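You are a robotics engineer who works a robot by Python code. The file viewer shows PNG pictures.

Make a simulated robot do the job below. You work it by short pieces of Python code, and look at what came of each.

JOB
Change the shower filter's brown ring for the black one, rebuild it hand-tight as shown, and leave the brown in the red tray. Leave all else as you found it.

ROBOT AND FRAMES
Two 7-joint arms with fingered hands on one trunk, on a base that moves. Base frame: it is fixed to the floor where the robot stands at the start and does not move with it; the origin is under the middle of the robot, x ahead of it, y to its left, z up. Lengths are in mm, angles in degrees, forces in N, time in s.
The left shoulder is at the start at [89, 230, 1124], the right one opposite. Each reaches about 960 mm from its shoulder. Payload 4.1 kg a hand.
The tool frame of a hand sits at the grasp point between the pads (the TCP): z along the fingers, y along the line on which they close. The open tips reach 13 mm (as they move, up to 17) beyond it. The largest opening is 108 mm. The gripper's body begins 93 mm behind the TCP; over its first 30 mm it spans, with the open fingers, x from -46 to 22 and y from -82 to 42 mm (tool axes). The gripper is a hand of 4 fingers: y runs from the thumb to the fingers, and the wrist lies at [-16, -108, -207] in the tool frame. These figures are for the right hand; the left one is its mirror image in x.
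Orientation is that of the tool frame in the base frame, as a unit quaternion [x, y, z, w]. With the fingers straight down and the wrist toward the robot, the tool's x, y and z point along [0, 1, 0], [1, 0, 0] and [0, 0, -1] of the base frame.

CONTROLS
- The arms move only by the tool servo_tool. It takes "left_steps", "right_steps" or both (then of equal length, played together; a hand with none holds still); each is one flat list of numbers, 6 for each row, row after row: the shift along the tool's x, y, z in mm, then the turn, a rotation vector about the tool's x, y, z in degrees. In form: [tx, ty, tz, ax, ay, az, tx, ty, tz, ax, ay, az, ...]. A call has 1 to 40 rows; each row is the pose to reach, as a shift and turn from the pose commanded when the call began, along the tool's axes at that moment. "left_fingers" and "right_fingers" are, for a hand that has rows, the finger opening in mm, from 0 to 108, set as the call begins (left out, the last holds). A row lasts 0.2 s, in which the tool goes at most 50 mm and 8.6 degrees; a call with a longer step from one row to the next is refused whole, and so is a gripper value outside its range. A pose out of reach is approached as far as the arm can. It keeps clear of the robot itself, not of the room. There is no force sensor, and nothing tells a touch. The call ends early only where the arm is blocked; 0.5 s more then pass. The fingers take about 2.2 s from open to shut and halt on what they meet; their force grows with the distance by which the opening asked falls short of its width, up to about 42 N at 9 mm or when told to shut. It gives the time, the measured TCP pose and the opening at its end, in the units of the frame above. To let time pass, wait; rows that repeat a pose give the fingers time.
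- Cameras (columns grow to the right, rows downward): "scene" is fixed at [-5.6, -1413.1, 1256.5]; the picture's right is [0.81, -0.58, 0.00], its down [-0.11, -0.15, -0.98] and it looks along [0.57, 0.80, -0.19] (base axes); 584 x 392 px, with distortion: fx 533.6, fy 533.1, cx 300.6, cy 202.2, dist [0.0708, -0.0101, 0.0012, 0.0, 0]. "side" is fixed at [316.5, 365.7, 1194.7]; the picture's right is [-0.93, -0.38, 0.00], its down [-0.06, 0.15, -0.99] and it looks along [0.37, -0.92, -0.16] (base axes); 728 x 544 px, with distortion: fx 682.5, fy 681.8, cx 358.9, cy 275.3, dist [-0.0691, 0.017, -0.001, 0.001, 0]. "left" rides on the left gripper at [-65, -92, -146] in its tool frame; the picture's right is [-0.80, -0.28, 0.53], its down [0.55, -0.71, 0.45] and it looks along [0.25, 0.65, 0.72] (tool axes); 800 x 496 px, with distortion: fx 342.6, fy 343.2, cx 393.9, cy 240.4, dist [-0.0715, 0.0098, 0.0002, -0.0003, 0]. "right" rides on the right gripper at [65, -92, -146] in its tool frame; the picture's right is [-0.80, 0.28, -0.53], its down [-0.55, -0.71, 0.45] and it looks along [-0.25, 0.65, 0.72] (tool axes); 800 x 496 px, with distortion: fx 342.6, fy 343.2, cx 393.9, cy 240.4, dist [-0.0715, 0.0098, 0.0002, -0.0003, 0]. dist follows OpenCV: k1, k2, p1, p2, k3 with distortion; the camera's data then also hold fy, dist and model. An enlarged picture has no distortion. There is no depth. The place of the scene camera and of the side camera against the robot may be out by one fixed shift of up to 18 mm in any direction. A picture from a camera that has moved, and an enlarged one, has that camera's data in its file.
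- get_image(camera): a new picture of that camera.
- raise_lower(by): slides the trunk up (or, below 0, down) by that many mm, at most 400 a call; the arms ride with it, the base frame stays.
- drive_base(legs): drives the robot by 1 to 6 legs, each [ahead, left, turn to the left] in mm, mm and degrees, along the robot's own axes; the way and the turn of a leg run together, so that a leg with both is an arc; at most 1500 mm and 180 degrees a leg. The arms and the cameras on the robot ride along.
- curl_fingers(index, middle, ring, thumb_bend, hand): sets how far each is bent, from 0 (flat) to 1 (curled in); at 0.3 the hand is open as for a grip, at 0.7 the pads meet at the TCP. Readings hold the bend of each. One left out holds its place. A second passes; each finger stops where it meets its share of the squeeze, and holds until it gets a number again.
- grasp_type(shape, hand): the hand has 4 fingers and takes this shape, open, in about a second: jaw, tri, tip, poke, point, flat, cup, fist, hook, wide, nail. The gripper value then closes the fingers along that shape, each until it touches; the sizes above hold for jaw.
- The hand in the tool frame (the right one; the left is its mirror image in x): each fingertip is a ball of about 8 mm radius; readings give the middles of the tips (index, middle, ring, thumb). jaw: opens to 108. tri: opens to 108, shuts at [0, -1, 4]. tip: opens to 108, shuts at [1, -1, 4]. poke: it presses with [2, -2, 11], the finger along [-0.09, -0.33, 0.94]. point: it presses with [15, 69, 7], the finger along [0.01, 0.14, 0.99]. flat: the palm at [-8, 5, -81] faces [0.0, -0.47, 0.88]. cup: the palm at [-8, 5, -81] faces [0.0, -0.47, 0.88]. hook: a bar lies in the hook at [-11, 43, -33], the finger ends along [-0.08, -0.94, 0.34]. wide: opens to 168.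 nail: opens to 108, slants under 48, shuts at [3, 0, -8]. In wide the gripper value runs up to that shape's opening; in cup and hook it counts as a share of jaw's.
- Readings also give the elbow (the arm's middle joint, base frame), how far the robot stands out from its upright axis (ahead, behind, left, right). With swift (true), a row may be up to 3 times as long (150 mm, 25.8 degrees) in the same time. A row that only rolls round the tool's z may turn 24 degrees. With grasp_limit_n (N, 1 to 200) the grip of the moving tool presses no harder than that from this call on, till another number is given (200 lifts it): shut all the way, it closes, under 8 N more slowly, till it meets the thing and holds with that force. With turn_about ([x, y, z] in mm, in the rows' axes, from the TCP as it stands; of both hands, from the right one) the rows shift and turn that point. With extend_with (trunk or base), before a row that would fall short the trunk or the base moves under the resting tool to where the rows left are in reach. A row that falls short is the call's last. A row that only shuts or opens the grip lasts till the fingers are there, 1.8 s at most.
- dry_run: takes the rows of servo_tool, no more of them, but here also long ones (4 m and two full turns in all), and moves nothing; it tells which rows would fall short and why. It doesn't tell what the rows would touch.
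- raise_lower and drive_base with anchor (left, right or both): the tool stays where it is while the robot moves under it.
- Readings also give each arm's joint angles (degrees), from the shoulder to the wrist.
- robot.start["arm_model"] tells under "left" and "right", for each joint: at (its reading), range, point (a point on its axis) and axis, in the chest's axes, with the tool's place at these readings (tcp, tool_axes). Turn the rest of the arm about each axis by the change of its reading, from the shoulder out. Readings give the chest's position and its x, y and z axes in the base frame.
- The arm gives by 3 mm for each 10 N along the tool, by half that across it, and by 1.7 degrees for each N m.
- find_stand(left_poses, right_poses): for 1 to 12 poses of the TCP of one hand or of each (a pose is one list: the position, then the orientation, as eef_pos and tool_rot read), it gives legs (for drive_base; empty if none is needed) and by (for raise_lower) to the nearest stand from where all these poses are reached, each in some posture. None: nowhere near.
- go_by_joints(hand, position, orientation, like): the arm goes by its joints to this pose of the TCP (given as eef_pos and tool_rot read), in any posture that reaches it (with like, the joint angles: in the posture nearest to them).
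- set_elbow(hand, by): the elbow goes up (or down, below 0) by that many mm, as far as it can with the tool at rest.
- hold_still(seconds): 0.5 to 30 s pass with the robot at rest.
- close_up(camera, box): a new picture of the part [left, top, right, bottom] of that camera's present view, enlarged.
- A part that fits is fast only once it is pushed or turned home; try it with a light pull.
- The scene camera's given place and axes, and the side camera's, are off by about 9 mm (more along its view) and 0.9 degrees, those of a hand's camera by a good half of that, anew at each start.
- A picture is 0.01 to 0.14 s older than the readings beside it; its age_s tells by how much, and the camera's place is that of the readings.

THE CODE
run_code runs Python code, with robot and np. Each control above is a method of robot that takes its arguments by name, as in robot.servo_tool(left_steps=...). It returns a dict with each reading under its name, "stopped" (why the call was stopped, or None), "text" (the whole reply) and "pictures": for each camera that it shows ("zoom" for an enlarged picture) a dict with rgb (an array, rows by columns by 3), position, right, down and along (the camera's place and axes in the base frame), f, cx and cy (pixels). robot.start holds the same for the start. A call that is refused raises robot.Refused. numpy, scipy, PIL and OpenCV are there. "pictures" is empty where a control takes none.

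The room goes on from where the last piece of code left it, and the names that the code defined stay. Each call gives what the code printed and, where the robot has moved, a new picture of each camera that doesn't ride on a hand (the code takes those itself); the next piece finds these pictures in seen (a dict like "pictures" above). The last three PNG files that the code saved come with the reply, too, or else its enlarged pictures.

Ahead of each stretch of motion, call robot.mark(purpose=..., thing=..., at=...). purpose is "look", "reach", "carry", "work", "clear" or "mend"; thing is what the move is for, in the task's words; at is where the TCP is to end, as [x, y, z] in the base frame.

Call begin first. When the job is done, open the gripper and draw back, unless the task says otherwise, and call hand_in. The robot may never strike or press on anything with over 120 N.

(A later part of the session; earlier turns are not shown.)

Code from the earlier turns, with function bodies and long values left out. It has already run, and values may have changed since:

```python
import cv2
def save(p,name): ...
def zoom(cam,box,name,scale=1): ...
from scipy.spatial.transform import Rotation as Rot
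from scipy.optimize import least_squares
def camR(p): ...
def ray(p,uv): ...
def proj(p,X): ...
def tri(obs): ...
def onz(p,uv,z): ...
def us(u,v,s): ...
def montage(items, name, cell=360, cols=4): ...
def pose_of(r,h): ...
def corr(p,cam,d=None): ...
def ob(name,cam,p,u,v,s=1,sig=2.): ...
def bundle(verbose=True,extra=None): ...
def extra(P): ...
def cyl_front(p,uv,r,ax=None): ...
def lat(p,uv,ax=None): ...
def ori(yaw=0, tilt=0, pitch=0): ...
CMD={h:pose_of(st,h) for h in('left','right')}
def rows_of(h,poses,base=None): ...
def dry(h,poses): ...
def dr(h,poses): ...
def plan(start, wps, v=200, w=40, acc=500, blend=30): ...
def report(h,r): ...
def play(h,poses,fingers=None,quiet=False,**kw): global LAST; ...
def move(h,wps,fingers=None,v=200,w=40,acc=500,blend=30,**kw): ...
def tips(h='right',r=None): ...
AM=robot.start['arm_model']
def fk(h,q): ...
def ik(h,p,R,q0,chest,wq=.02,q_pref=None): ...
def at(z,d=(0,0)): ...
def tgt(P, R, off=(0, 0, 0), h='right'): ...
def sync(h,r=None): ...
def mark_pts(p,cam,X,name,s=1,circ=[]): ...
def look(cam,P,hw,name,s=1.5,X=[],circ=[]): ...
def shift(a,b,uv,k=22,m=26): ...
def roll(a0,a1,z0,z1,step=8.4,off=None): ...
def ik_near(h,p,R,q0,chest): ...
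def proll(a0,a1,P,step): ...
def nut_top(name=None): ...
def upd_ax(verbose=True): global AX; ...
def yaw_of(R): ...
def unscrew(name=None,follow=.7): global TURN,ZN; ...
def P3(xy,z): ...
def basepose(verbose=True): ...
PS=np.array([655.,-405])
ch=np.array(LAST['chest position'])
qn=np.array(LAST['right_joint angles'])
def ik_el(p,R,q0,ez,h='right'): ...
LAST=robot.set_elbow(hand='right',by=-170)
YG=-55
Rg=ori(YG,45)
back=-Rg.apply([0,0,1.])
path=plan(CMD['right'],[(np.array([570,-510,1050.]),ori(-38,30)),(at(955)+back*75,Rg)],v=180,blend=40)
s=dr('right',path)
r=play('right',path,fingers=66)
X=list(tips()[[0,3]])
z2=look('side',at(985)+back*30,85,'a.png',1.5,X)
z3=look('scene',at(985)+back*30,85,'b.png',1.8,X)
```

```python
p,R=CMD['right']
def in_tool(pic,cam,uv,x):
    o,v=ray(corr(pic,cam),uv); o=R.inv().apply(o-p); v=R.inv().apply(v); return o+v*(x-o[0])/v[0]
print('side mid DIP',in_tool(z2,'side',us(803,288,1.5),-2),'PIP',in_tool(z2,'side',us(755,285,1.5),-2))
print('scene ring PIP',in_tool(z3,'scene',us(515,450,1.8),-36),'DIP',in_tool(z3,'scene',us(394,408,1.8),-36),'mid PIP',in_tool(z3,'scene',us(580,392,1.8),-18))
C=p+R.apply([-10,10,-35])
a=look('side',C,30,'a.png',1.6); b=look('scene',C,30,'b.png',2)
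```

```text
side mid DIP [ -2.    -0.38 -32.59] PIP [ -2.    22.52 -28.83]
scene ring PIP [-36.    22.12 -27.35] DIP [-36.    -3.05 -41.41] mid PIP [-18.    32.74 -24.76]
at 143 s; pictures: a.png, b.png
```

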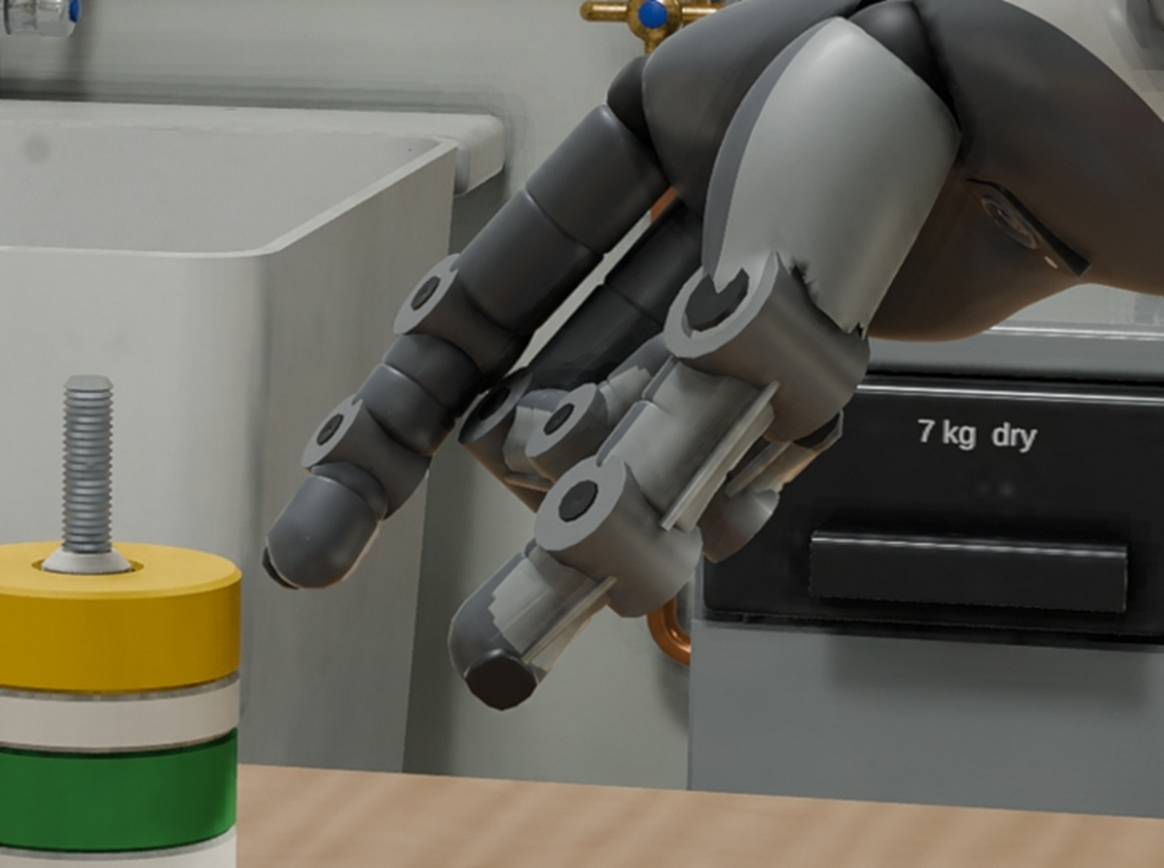

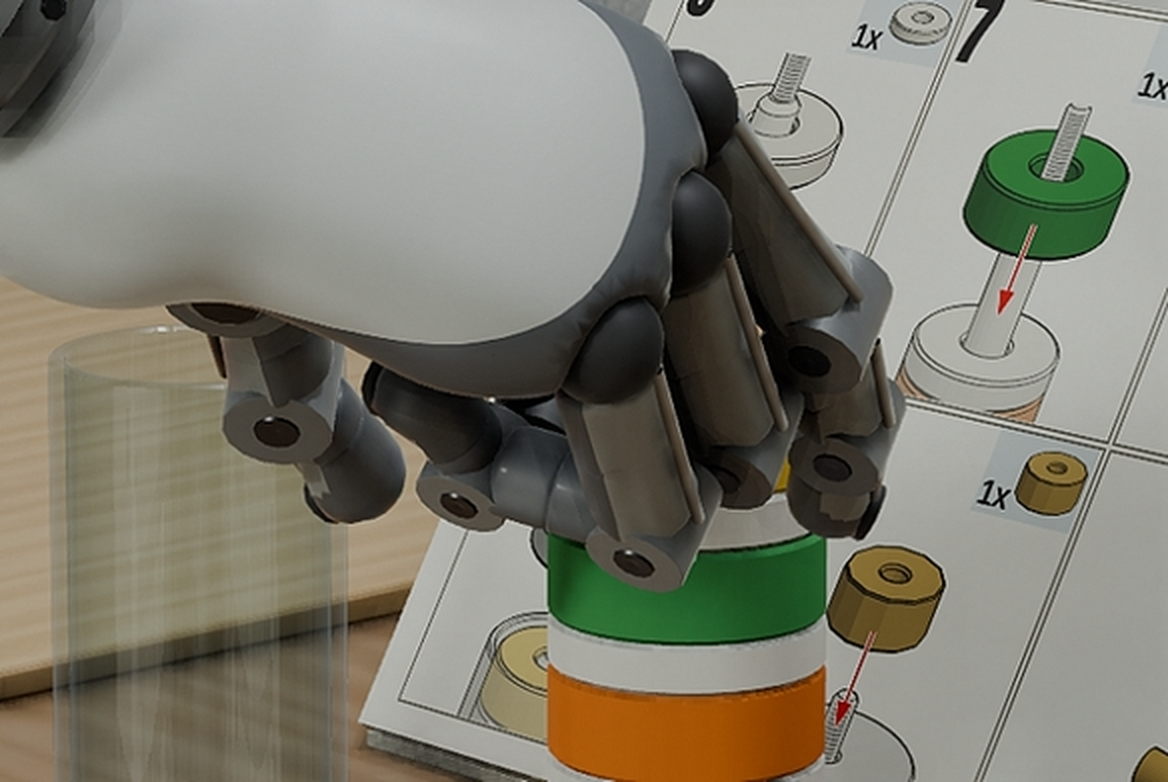

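```python
OFFT=np.array([-1.1,-1.0,3.8])
def fwd(yaw): return Rot.from_euler('z',yaw,degrees=True).apply([0,1.,0])
def pinch(P,yaw,tilt,short=0): return tgt(np.array(P,float)-fwd(yaw)*short,ori(yaw,tilt),OFFT)
G=pinch(at(953),YG,52,1.5)
path=plan(CMD['right'],[(G[0]-fwd(YG)*25+[0,0,15],G[1],90),G+(50,)],blend=12)
s=dr('right',path); print(len(path),s); assert s=='ok'
r=play('right',path); print(r['right_joint angles'],r['right_elbow'],r['right_fingertips'])
def ctips(): return CMD['right'][0]+CMD['right'][1].apply(LAST['right_fingertips'])
X=list(ctips()[[0,3]]); print(np.array(X)); basepose()
z2=look('side',at(975),70,'a.png',1.5,X); z3=look('scene',at(975),70,'b.png',1.8,X); z1=look('right',at(975),70,'c.png',1.4,X+[at(1038.5)])
```

```text
6 ok
t=144.8 right pos [ 641.  -578.2  955.8] err [ 0.2   1.12 -0.41] rot err [0.13 0.04 0.04] w=68.8 stopped=None
[6.0, 59.3, 13.7, 110.3, 42.8, -60.4, 87.8] [131.2, -571.4, 915.4] [[-0.3, 39.0, 5.2], [-9.3, -3.9, -50.5], [-27.1, -7.9, -58.8], [-3.6, -41.2, 3.1]]
[[ 666.37 -609.02  952.77]
 [ 617.35 -545.44  951.46]]
base shift/turn [-0.96 -1.36  1.23] n 6 res 0.43 0.43
at 145 s; pictures: scene, side, a.png, b.png, c.png
```

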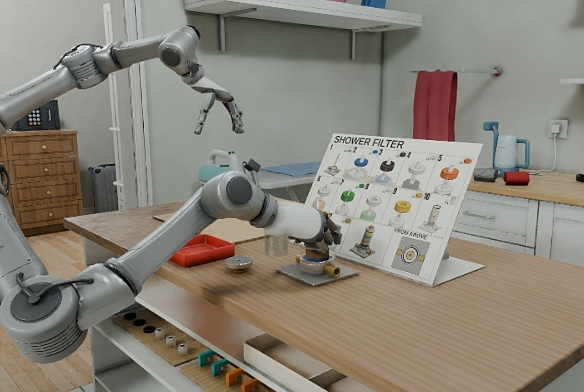

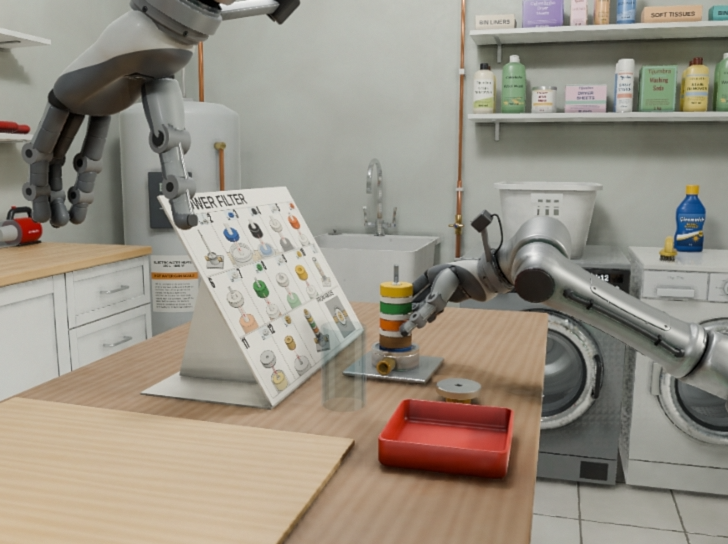

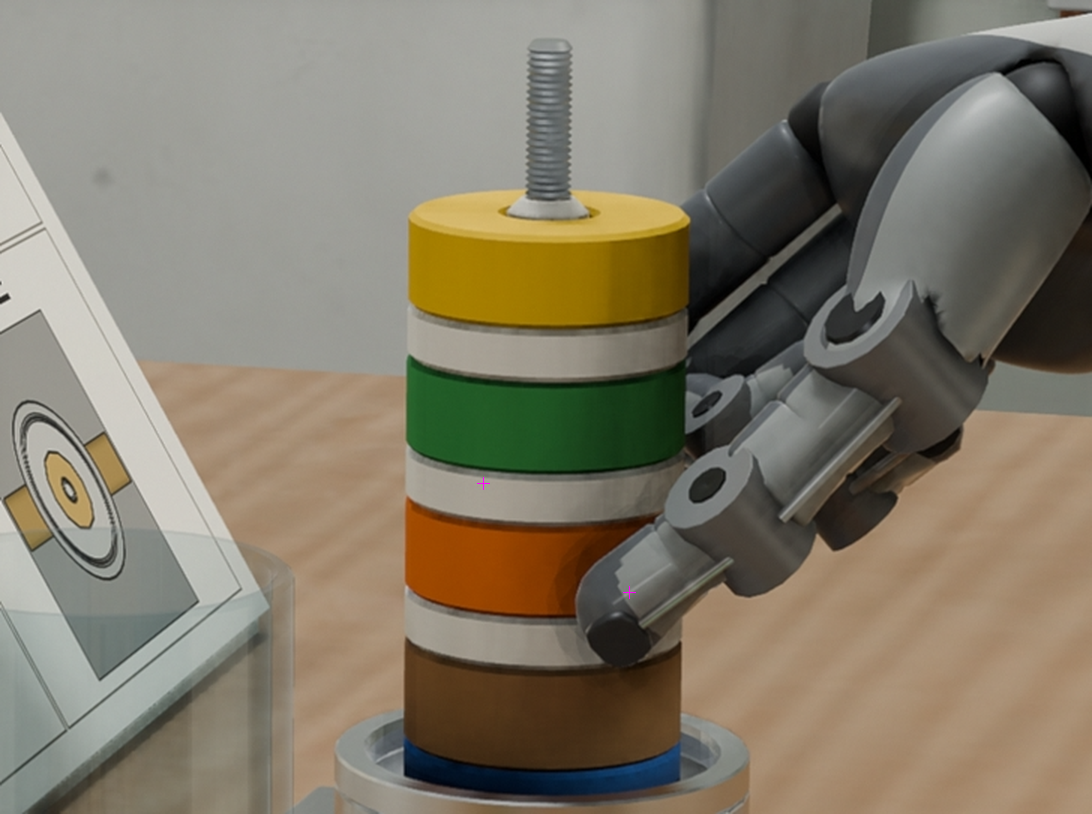

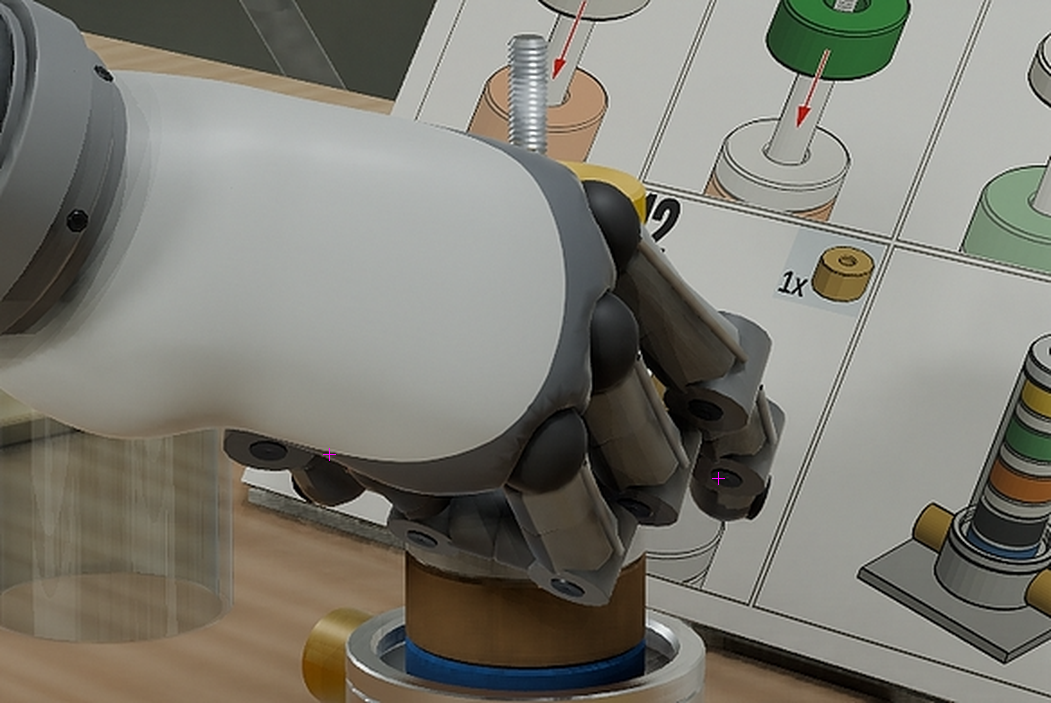

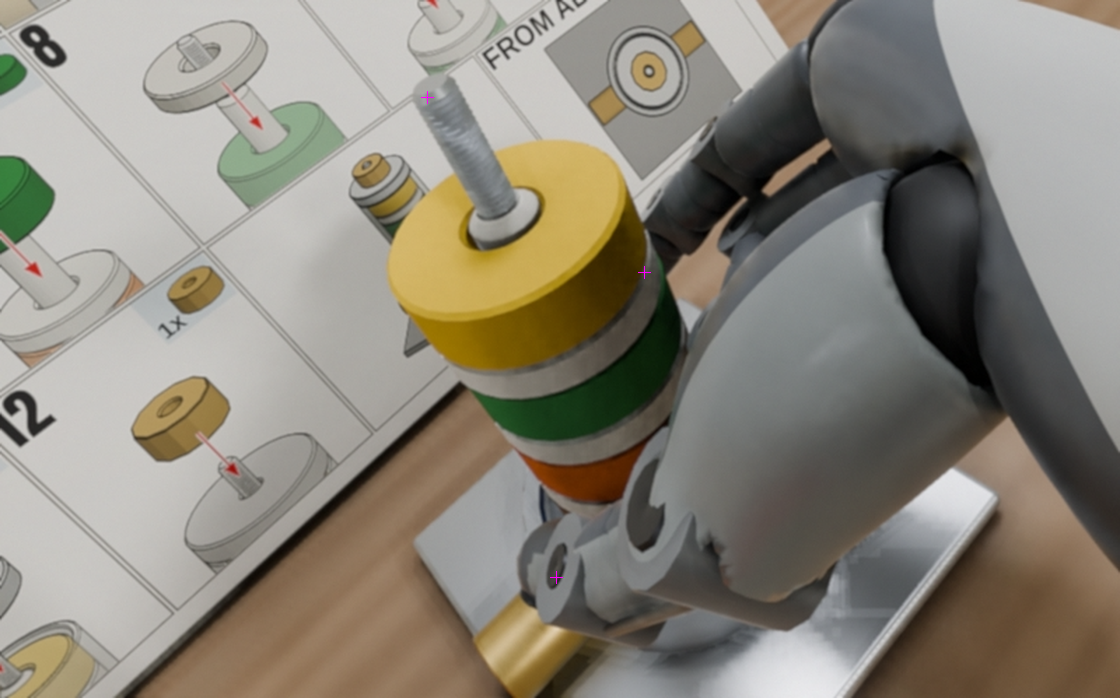

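```python
G=pinch(at(954.3),YG,52,1.5)
play('right',[G],quiet=True)
r=play('right',[G],fingers=20,grasp_limit_n=16); print(r['right_fingertips'],r['right_bend']); print(ctips()[[0,3]])
z2a=look('side',at(985),70,'c.png',1.5,list(ctips()[[0,3]]))
robot.mark(purpose='carry',thing='upper rings (orange and those on it)',at=[620,-790,892])
r=move('right',[(G[0]+[0,0,14],G[1])],v=25); print(r['right_fingertips']); basepose()
z2=look('side',at(985),70,'a.png',1.5); z1=look('right',at(985),70,'b.png',1.4)
```

```text
t=146.8 right pos [ 641.2 -580.1  957.5] err [ 0.4  -0.78 -0.01] rot err [ 0.28  0.09 -0.01] w=38.9 stopped=None
[[0.5, 25.4, 3.8], [-8.8, -3.8, -57.4], [-26.7, -7.6, -65.0], [-2.8, -30.4, 2.7]] [0.56, 0.97, 0.98, 0.55]
[[ 658.07 -598.23  955.56]
 [ 623.69 -554.19  953.64]]
t=148.1 right pos [ 641.4 -579.2  971. ] err [ 0.6   0.12 -0.51] rot err [0.13 0.04 0.04] w=37.6 stopped=None
[[-1.0, 26.2, 3.2], [-9.3, -2.3, -64.4], [-28.4, -5.6, -71.1], [-2.8, -30.4, 2.7]]
base shift/turn [-0.94 -1.36  1.22] n 6 res 0.41 0.41
at 148 s; pictures: scene, side, c.png, a.png, b.png
```

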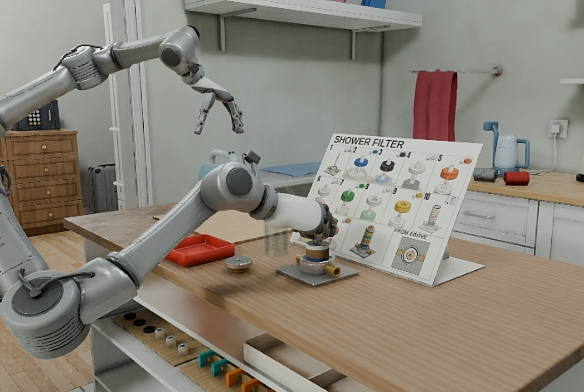

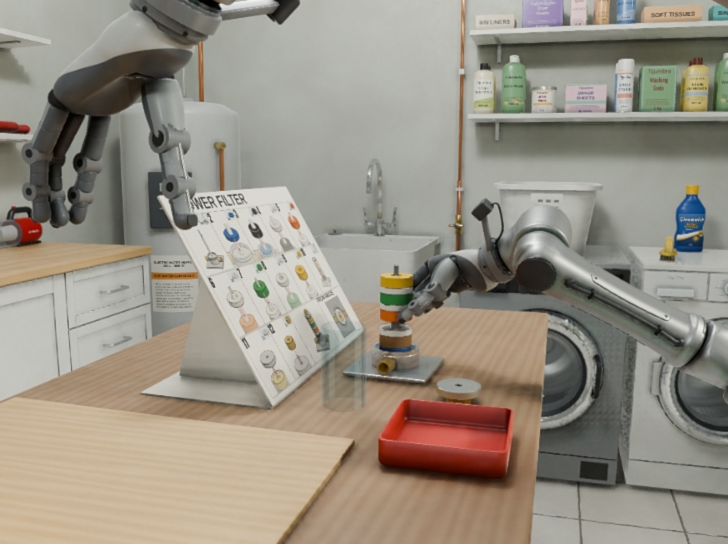

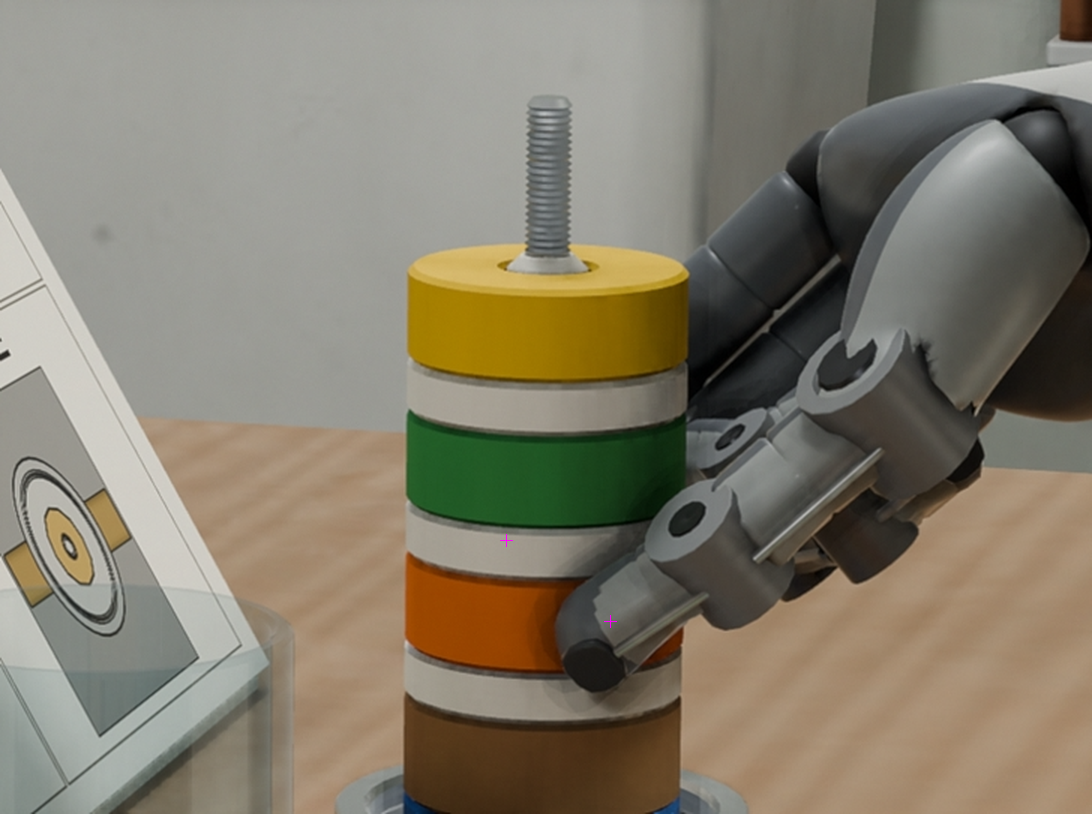

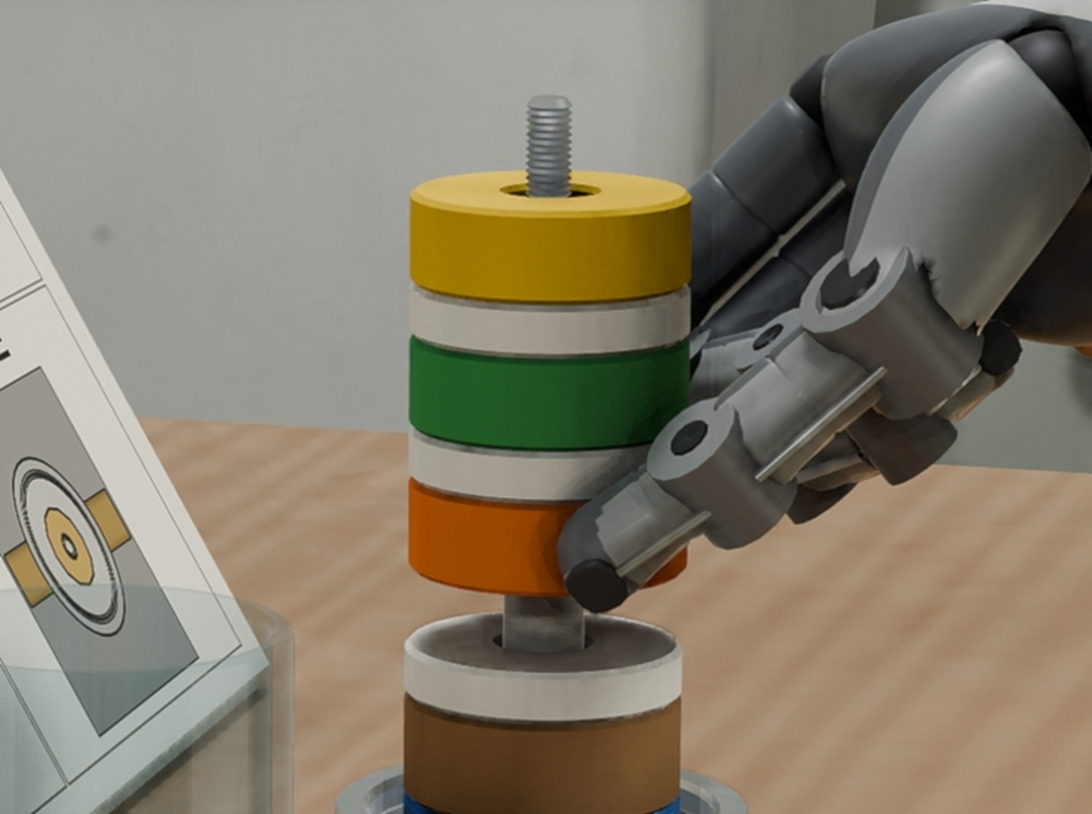

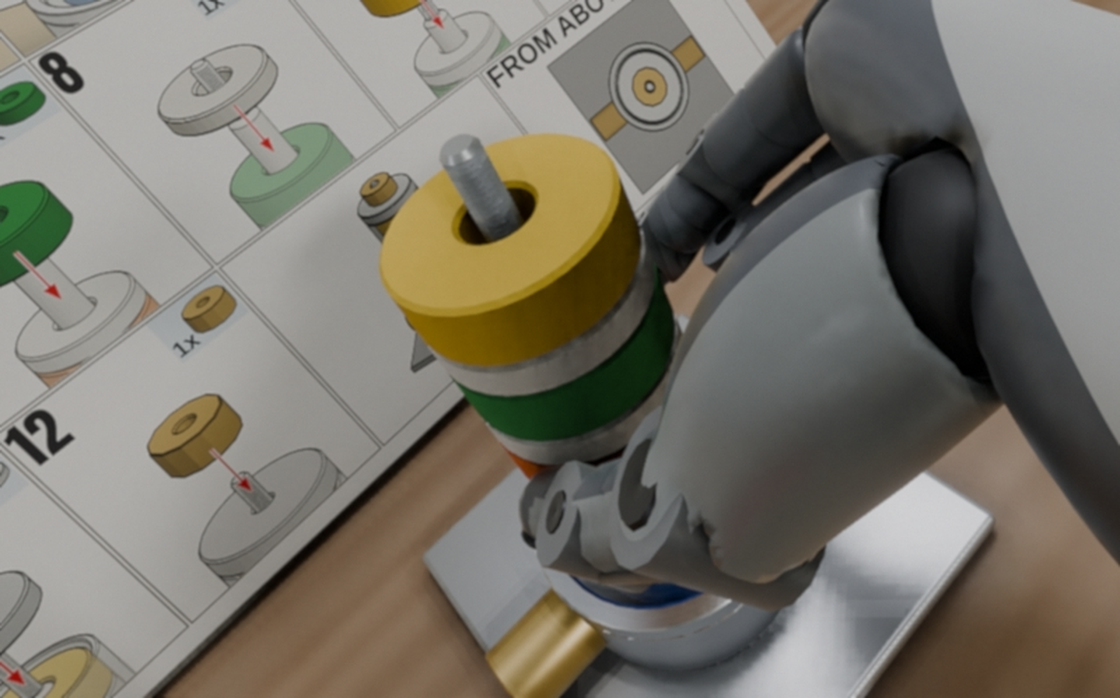

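```python
H1=z1
r=move('right',[(G[0]+[0.4,0,74],G[1])],v=50,acc=150); print(r['right_fingertips']); basepose()
z2=look('side',at(1040),70,'a.png',1.5); z1=look('right',at(1045),70,'b.png',1.4)
```

```text
t=150.2 right pos [ 641.6 -580.7 1032.1] err [ 0.4  -1.38  0.59] rot err [ 0.28  0.09 -0.01] w=36.7 stopped=None
[[0.3, 25.1, 5.0], [-9.3, -2.3, -64.4], [-28.4, -5.6, -71.1], [-3.0, -31.3, 3.0]]
base shift/turn [-0.96 -1.32  1.2 ] n 6 res 0.38 0.38
at 150 s; pictures: scene, side, a.png, b.png
```

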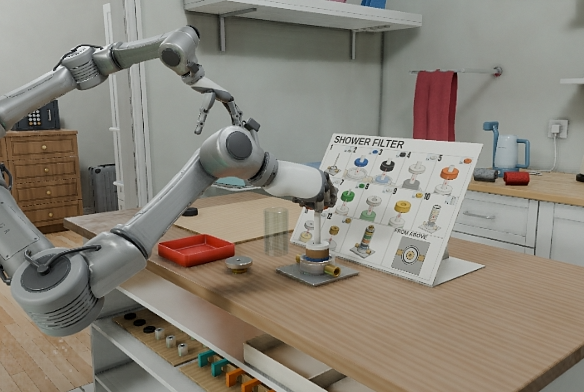

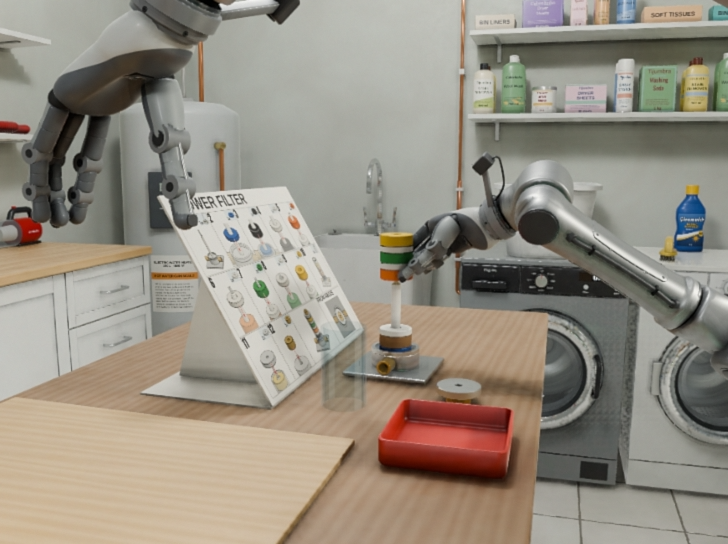

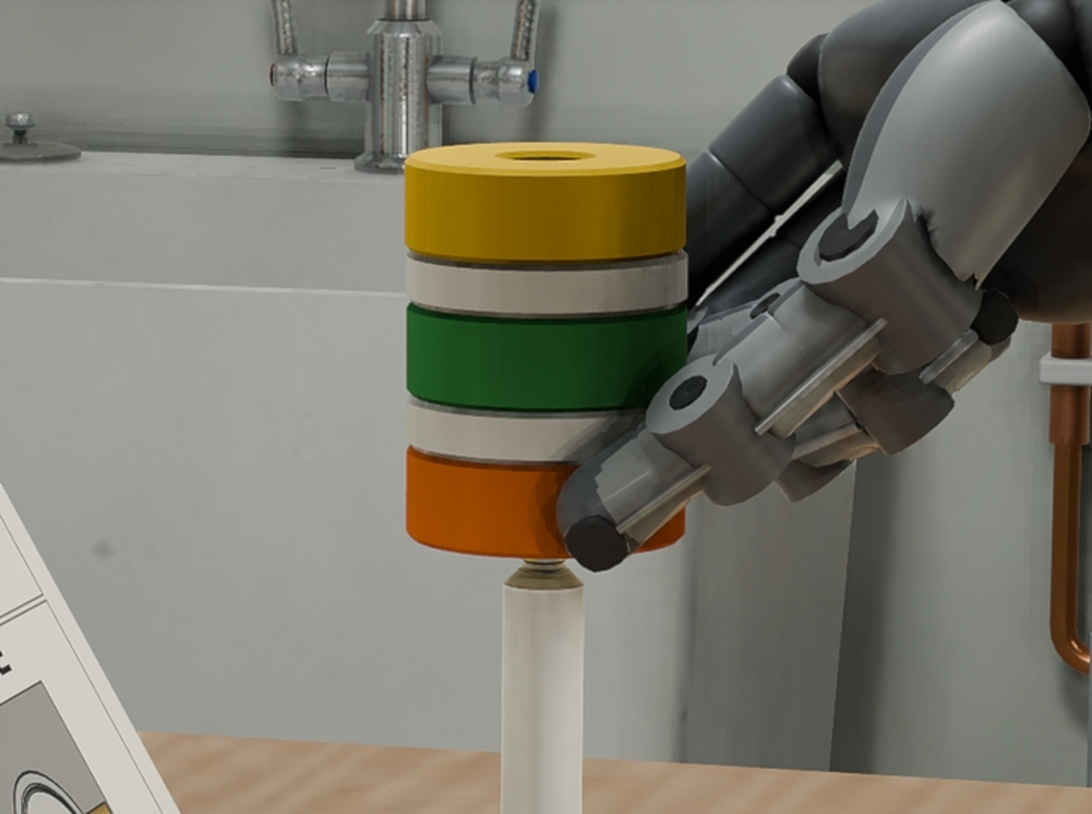

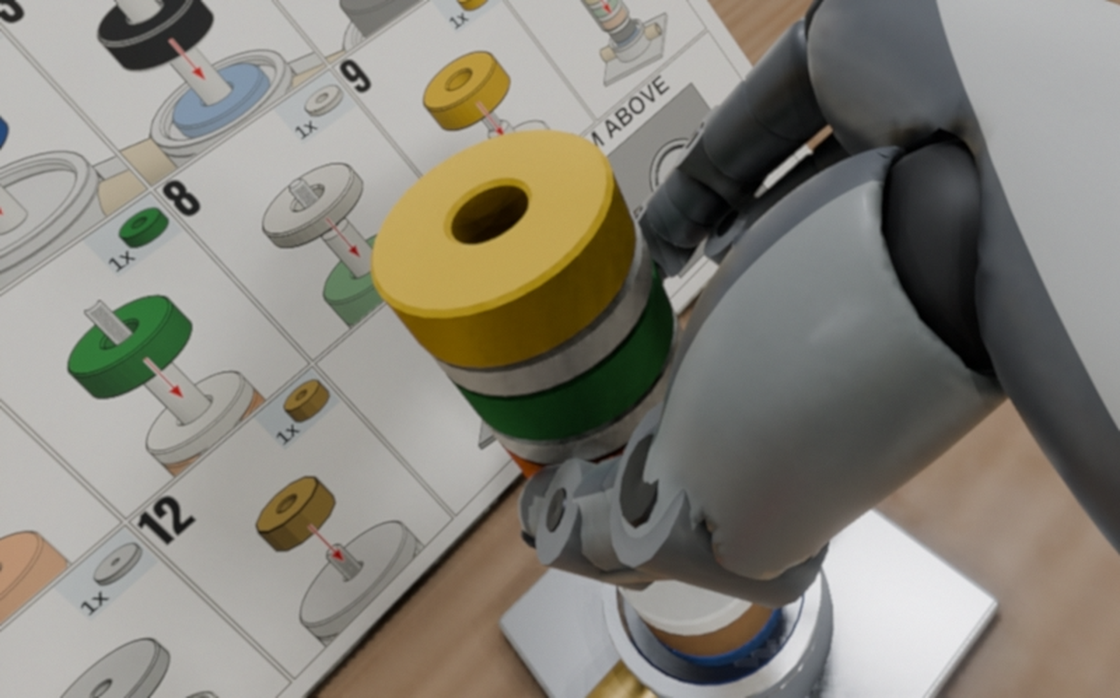

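```python
BOXH=[290,170,470,330]
def hz(): return robot.close_up(camera='right',box=BOXH)['pictures']['zoom']
def yellow_c(p):
    h=cv2.cvtColor(p['rgb'],cv2.COLOR_RGB2HSV); m=((h[...,0]>18)&(h[...,0]<30)&(h[...,1]>140)&(h[...,2]>60)).astype(np.uint8)
    n,l,stt,c=cv2.connectedComponentsWithStats(cv2.morphologyEx(m,cv2.MORPH_OPEN,np.ones((5,5),np.uint8))); i=1+np.argmax(stt[1:,4]); return c[i],stt[i]
a=hz(); print(yellow_c(a),LAST['t'])
LAST=robot.hold_still(seconds=1.0)
b=hz(); print(yellow_c(b),LAST['t'],b['f']); save(b,'a.png')
```

```text
(array([318.46, 304.97]), array([  122,   144,   357,   286, 56505], dtype=int32)) 150.2
(array([317.69, 306.1 ]), array([  121,   146,   357,   285, 56131], dtype=int32)) 151.2 1059.8
at 151 s; pictures: scene, side, a.png
```

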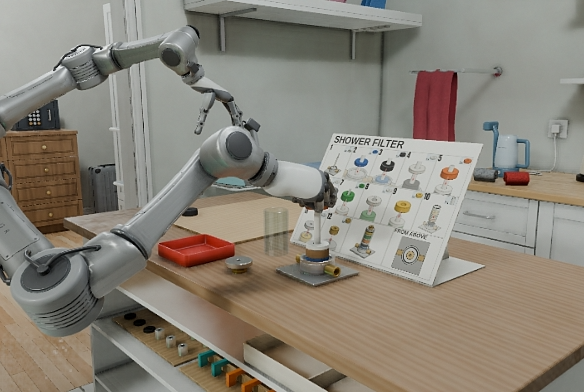

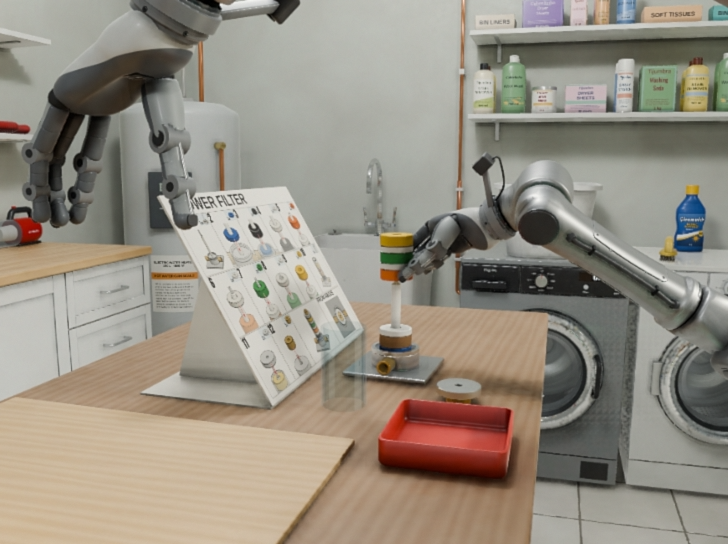

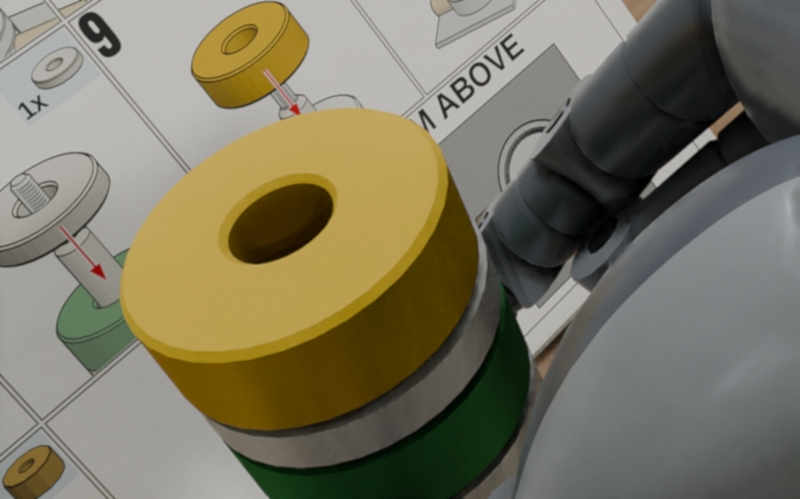

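```python
PK=np.array([625.,-780])
STACK_ROD=CMD['right'][0][:2].copy()
path=plan(CMD['right'],[pinch(at(1072),YG,52,1.5)+(60,),pinch(P3(PK+[5,40],1062),YG,52,1.5)+(130,),pinch(P3(PK,990),YG,52,1.5)+(130,),pinch(P3(PK,905),YG,52,1.5)+(130,),pinch(P3(PK,891.5),YG,52,1.5)+(30,)],blend=[12,40,25,4],acc=200)
s=dr('right',path); print(len(path),s); assert s=='ok'
r=play('right',path); print(r['right_joint angles'],r['right_elbow']); print(yellow_c(hz()))
z2=look('side',P3(PK,910),70,'a.png',1.5,circ=[(P3(PK,878.6),24)]); z3=look('scene',P3(PK,910),70,'b.png',1.8,circ=[(P3(PK,878.6),24)])
```

```text
21 ok
t=155.9 right pos [ 621.9 -783.6  893.8] err [-0.55 -0.59 -0.91] rot err [ 0.28  0.09 -0.01] w=37.1 stopped=None
[10.9, 63.1, 21.2, 72.4, 70.0, -50.6, 46.6] [152.9, -581.3, 937.9]
(array([297.52, 310.68]), array([  122,   145,   339,   284, 52854], dtype=int32))
at 156 s; pictures: scene, side, a.png, b.png
```

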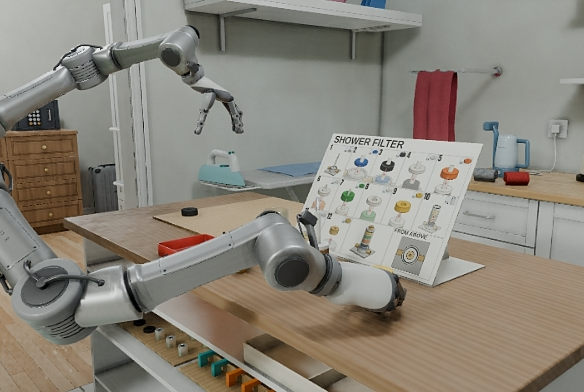

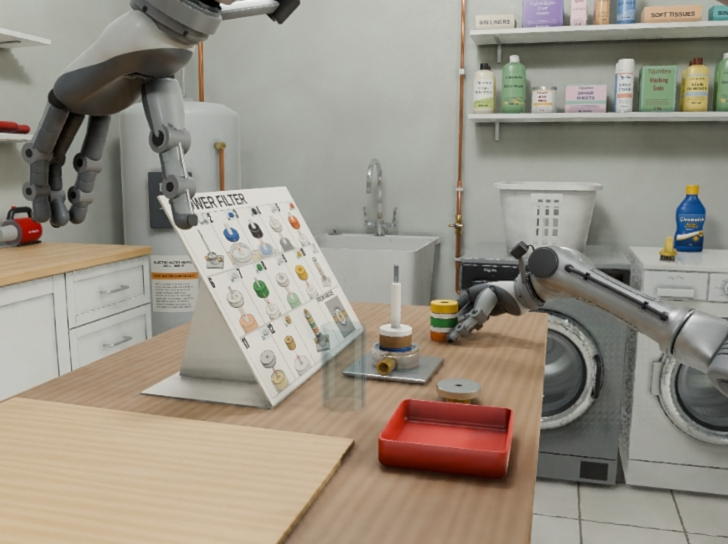

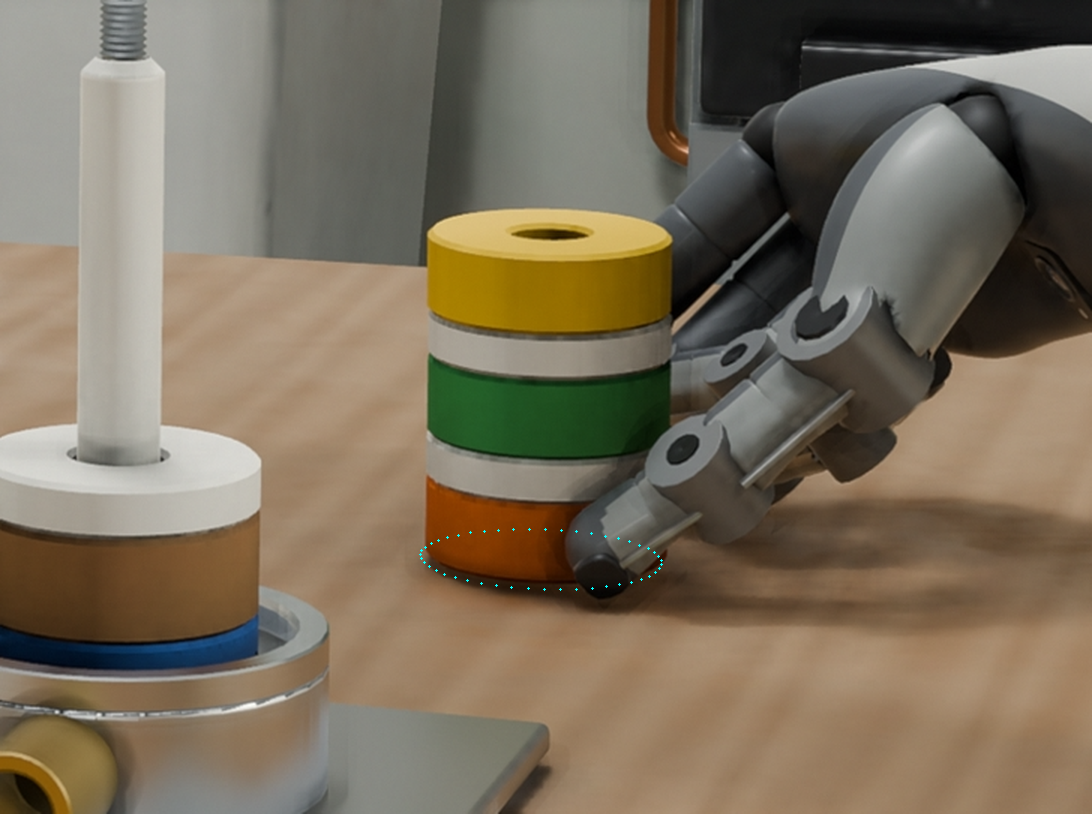

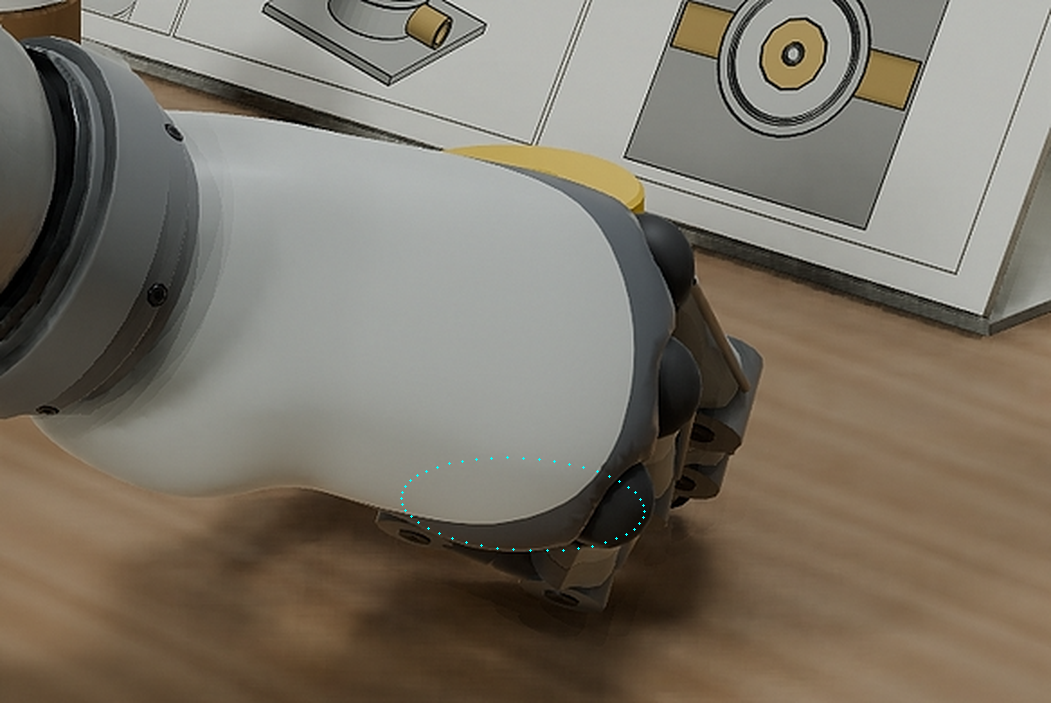

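```python
play('right',[pinch(P3(PK,889.4),YG,52,1.5)],quiet=True)
STACK_SET=CMD['right']
robot.mark(purpose='clear',thing='upper rings (orange and those on it)',at=[585,-808,925])
c=CMD['right']
path=[c]*2+plan(c,[(c[0]-fwd(YG)*50+[0,0,30],c[1])],v=90,acc=250)
r=play('right',path,fingers=66)
z3=look('scene',P3(PK,910),70,'b.png',1.8); z2=look('side',P3(PK,910),70,'a.png',1.5,circ=[(P3(PK,878.6),24)]); z1=look('right',P3(PK,910),60,'c.png',1.4,circ=[(P3(PK,945.8),24)])
upd_ax()
```

```text
t=159.7 right pos [ 581.2 -812.1  922.2] err [-0.29 -0.41 -0.41] rot err [0.08 0.02 0.14] w=66.4 stopped=None
base shift/turn [-0.89 -1.37  1.26] n 3 res 0.34 0.34
at 160 s; pictures: scene, side, b.png, a.png, c.png
```

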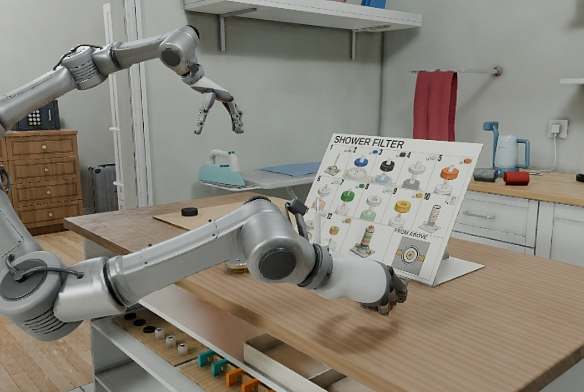

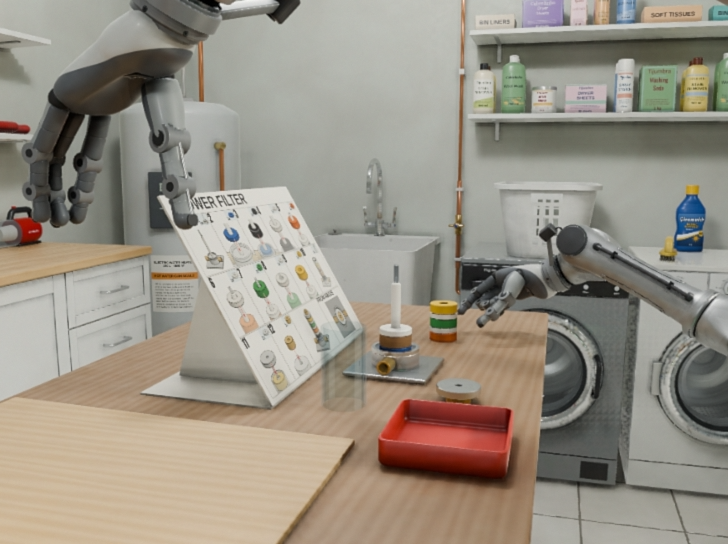

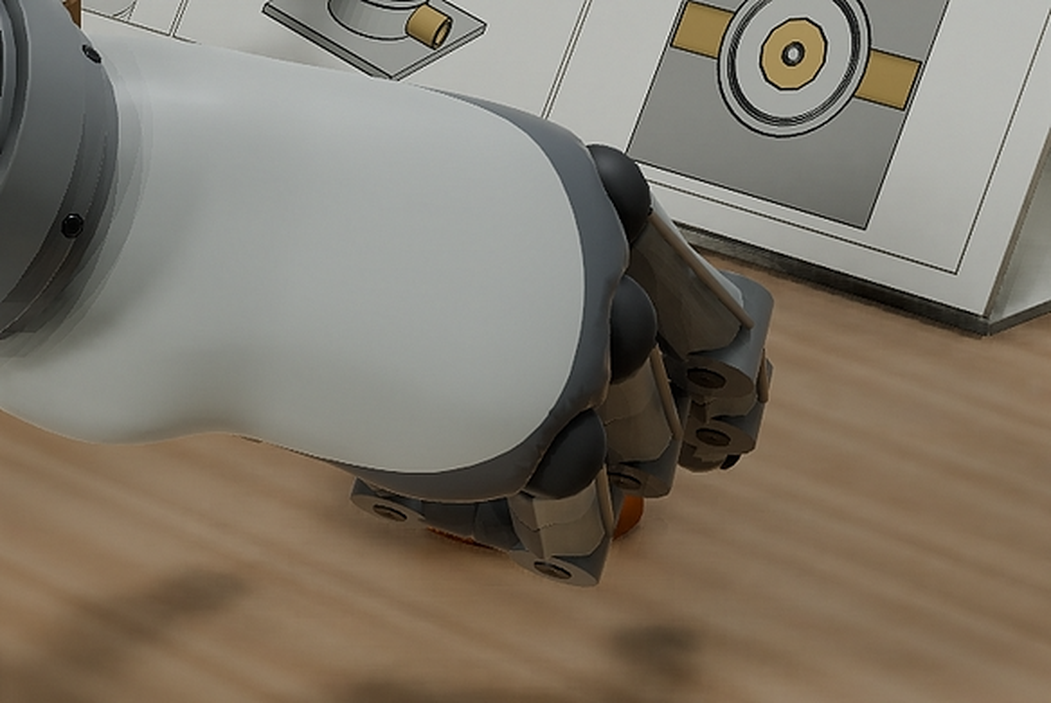

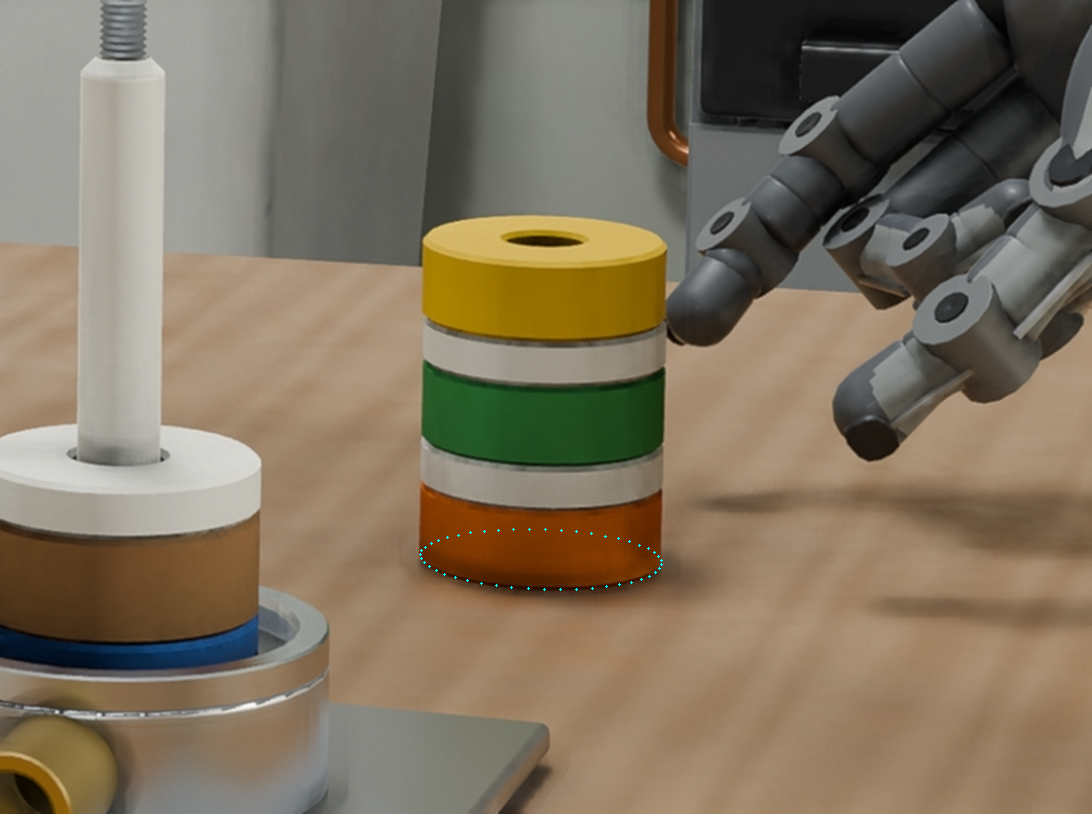

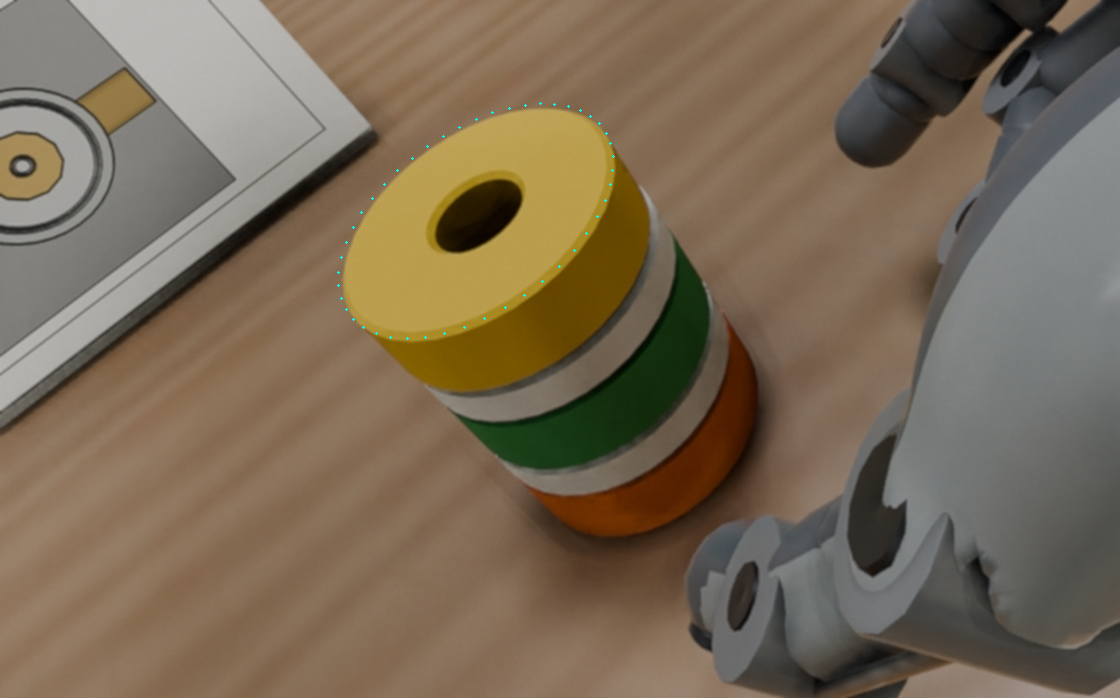

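```python
YB,TB=-45,32
robot.mark(purpose='reach',thing='brown ring',at=[642,-577,932])
G=pinch(at(928.8),YB,TB,.5)
c=CMD['right']
path=plan(c,[(c[0]+[-12,5,62],ori(-54,48)),(G[0]-fwd(YB)*60+[0,0,58],G[1]),(G[0]-fwd(YB)*15+[0,0,14],G[1],100),G+(40,)],blend=[28,35,8],v=180)
s=dr('right',path); print(len(path),s); assert s=='ok'
r=play('right',path); print(r['right_joint angles'],r['right_elbow'],r['right_fingertips'])
X=list(ctips()[[0,3]]); print(np.array(X)); basepose()
z2=look('side',at(945),60,'a.png',1.5,X); z3=look('scene',at(945),60,'b.png',1.8,X); z1=look('right',at(950),60,'c.png',1.4,X,circ=[(at(943.5),24)])
```

```text
14 ok
t=162.8 right pos [ 644.3 -579.5  932. ] err [ 1.18 -1.21 -0.61] rot err [ 0.17  0.18 -0.18] w=66.4 stopped=None
[13.0, 71.0, 2.2, 105.0, 53.4, -66.6, 75.3] [157.2, -596.9, 981.7] [[0.5, 41.5, 3.8], [-8.9, -3.2, -50.6], [-27.0, -8.0, -59.9], [-3.9, -42.1, 2.0]]
[[ 674.19 -605.92  929.65]
 [ 611.76 -550.11  928.84]]
base shift/turn [-0.91 -1.36  1.18] n 6 res 0.55 0.55
at 163 s; pictures: scene, side, a.png, b.png, c.png
```

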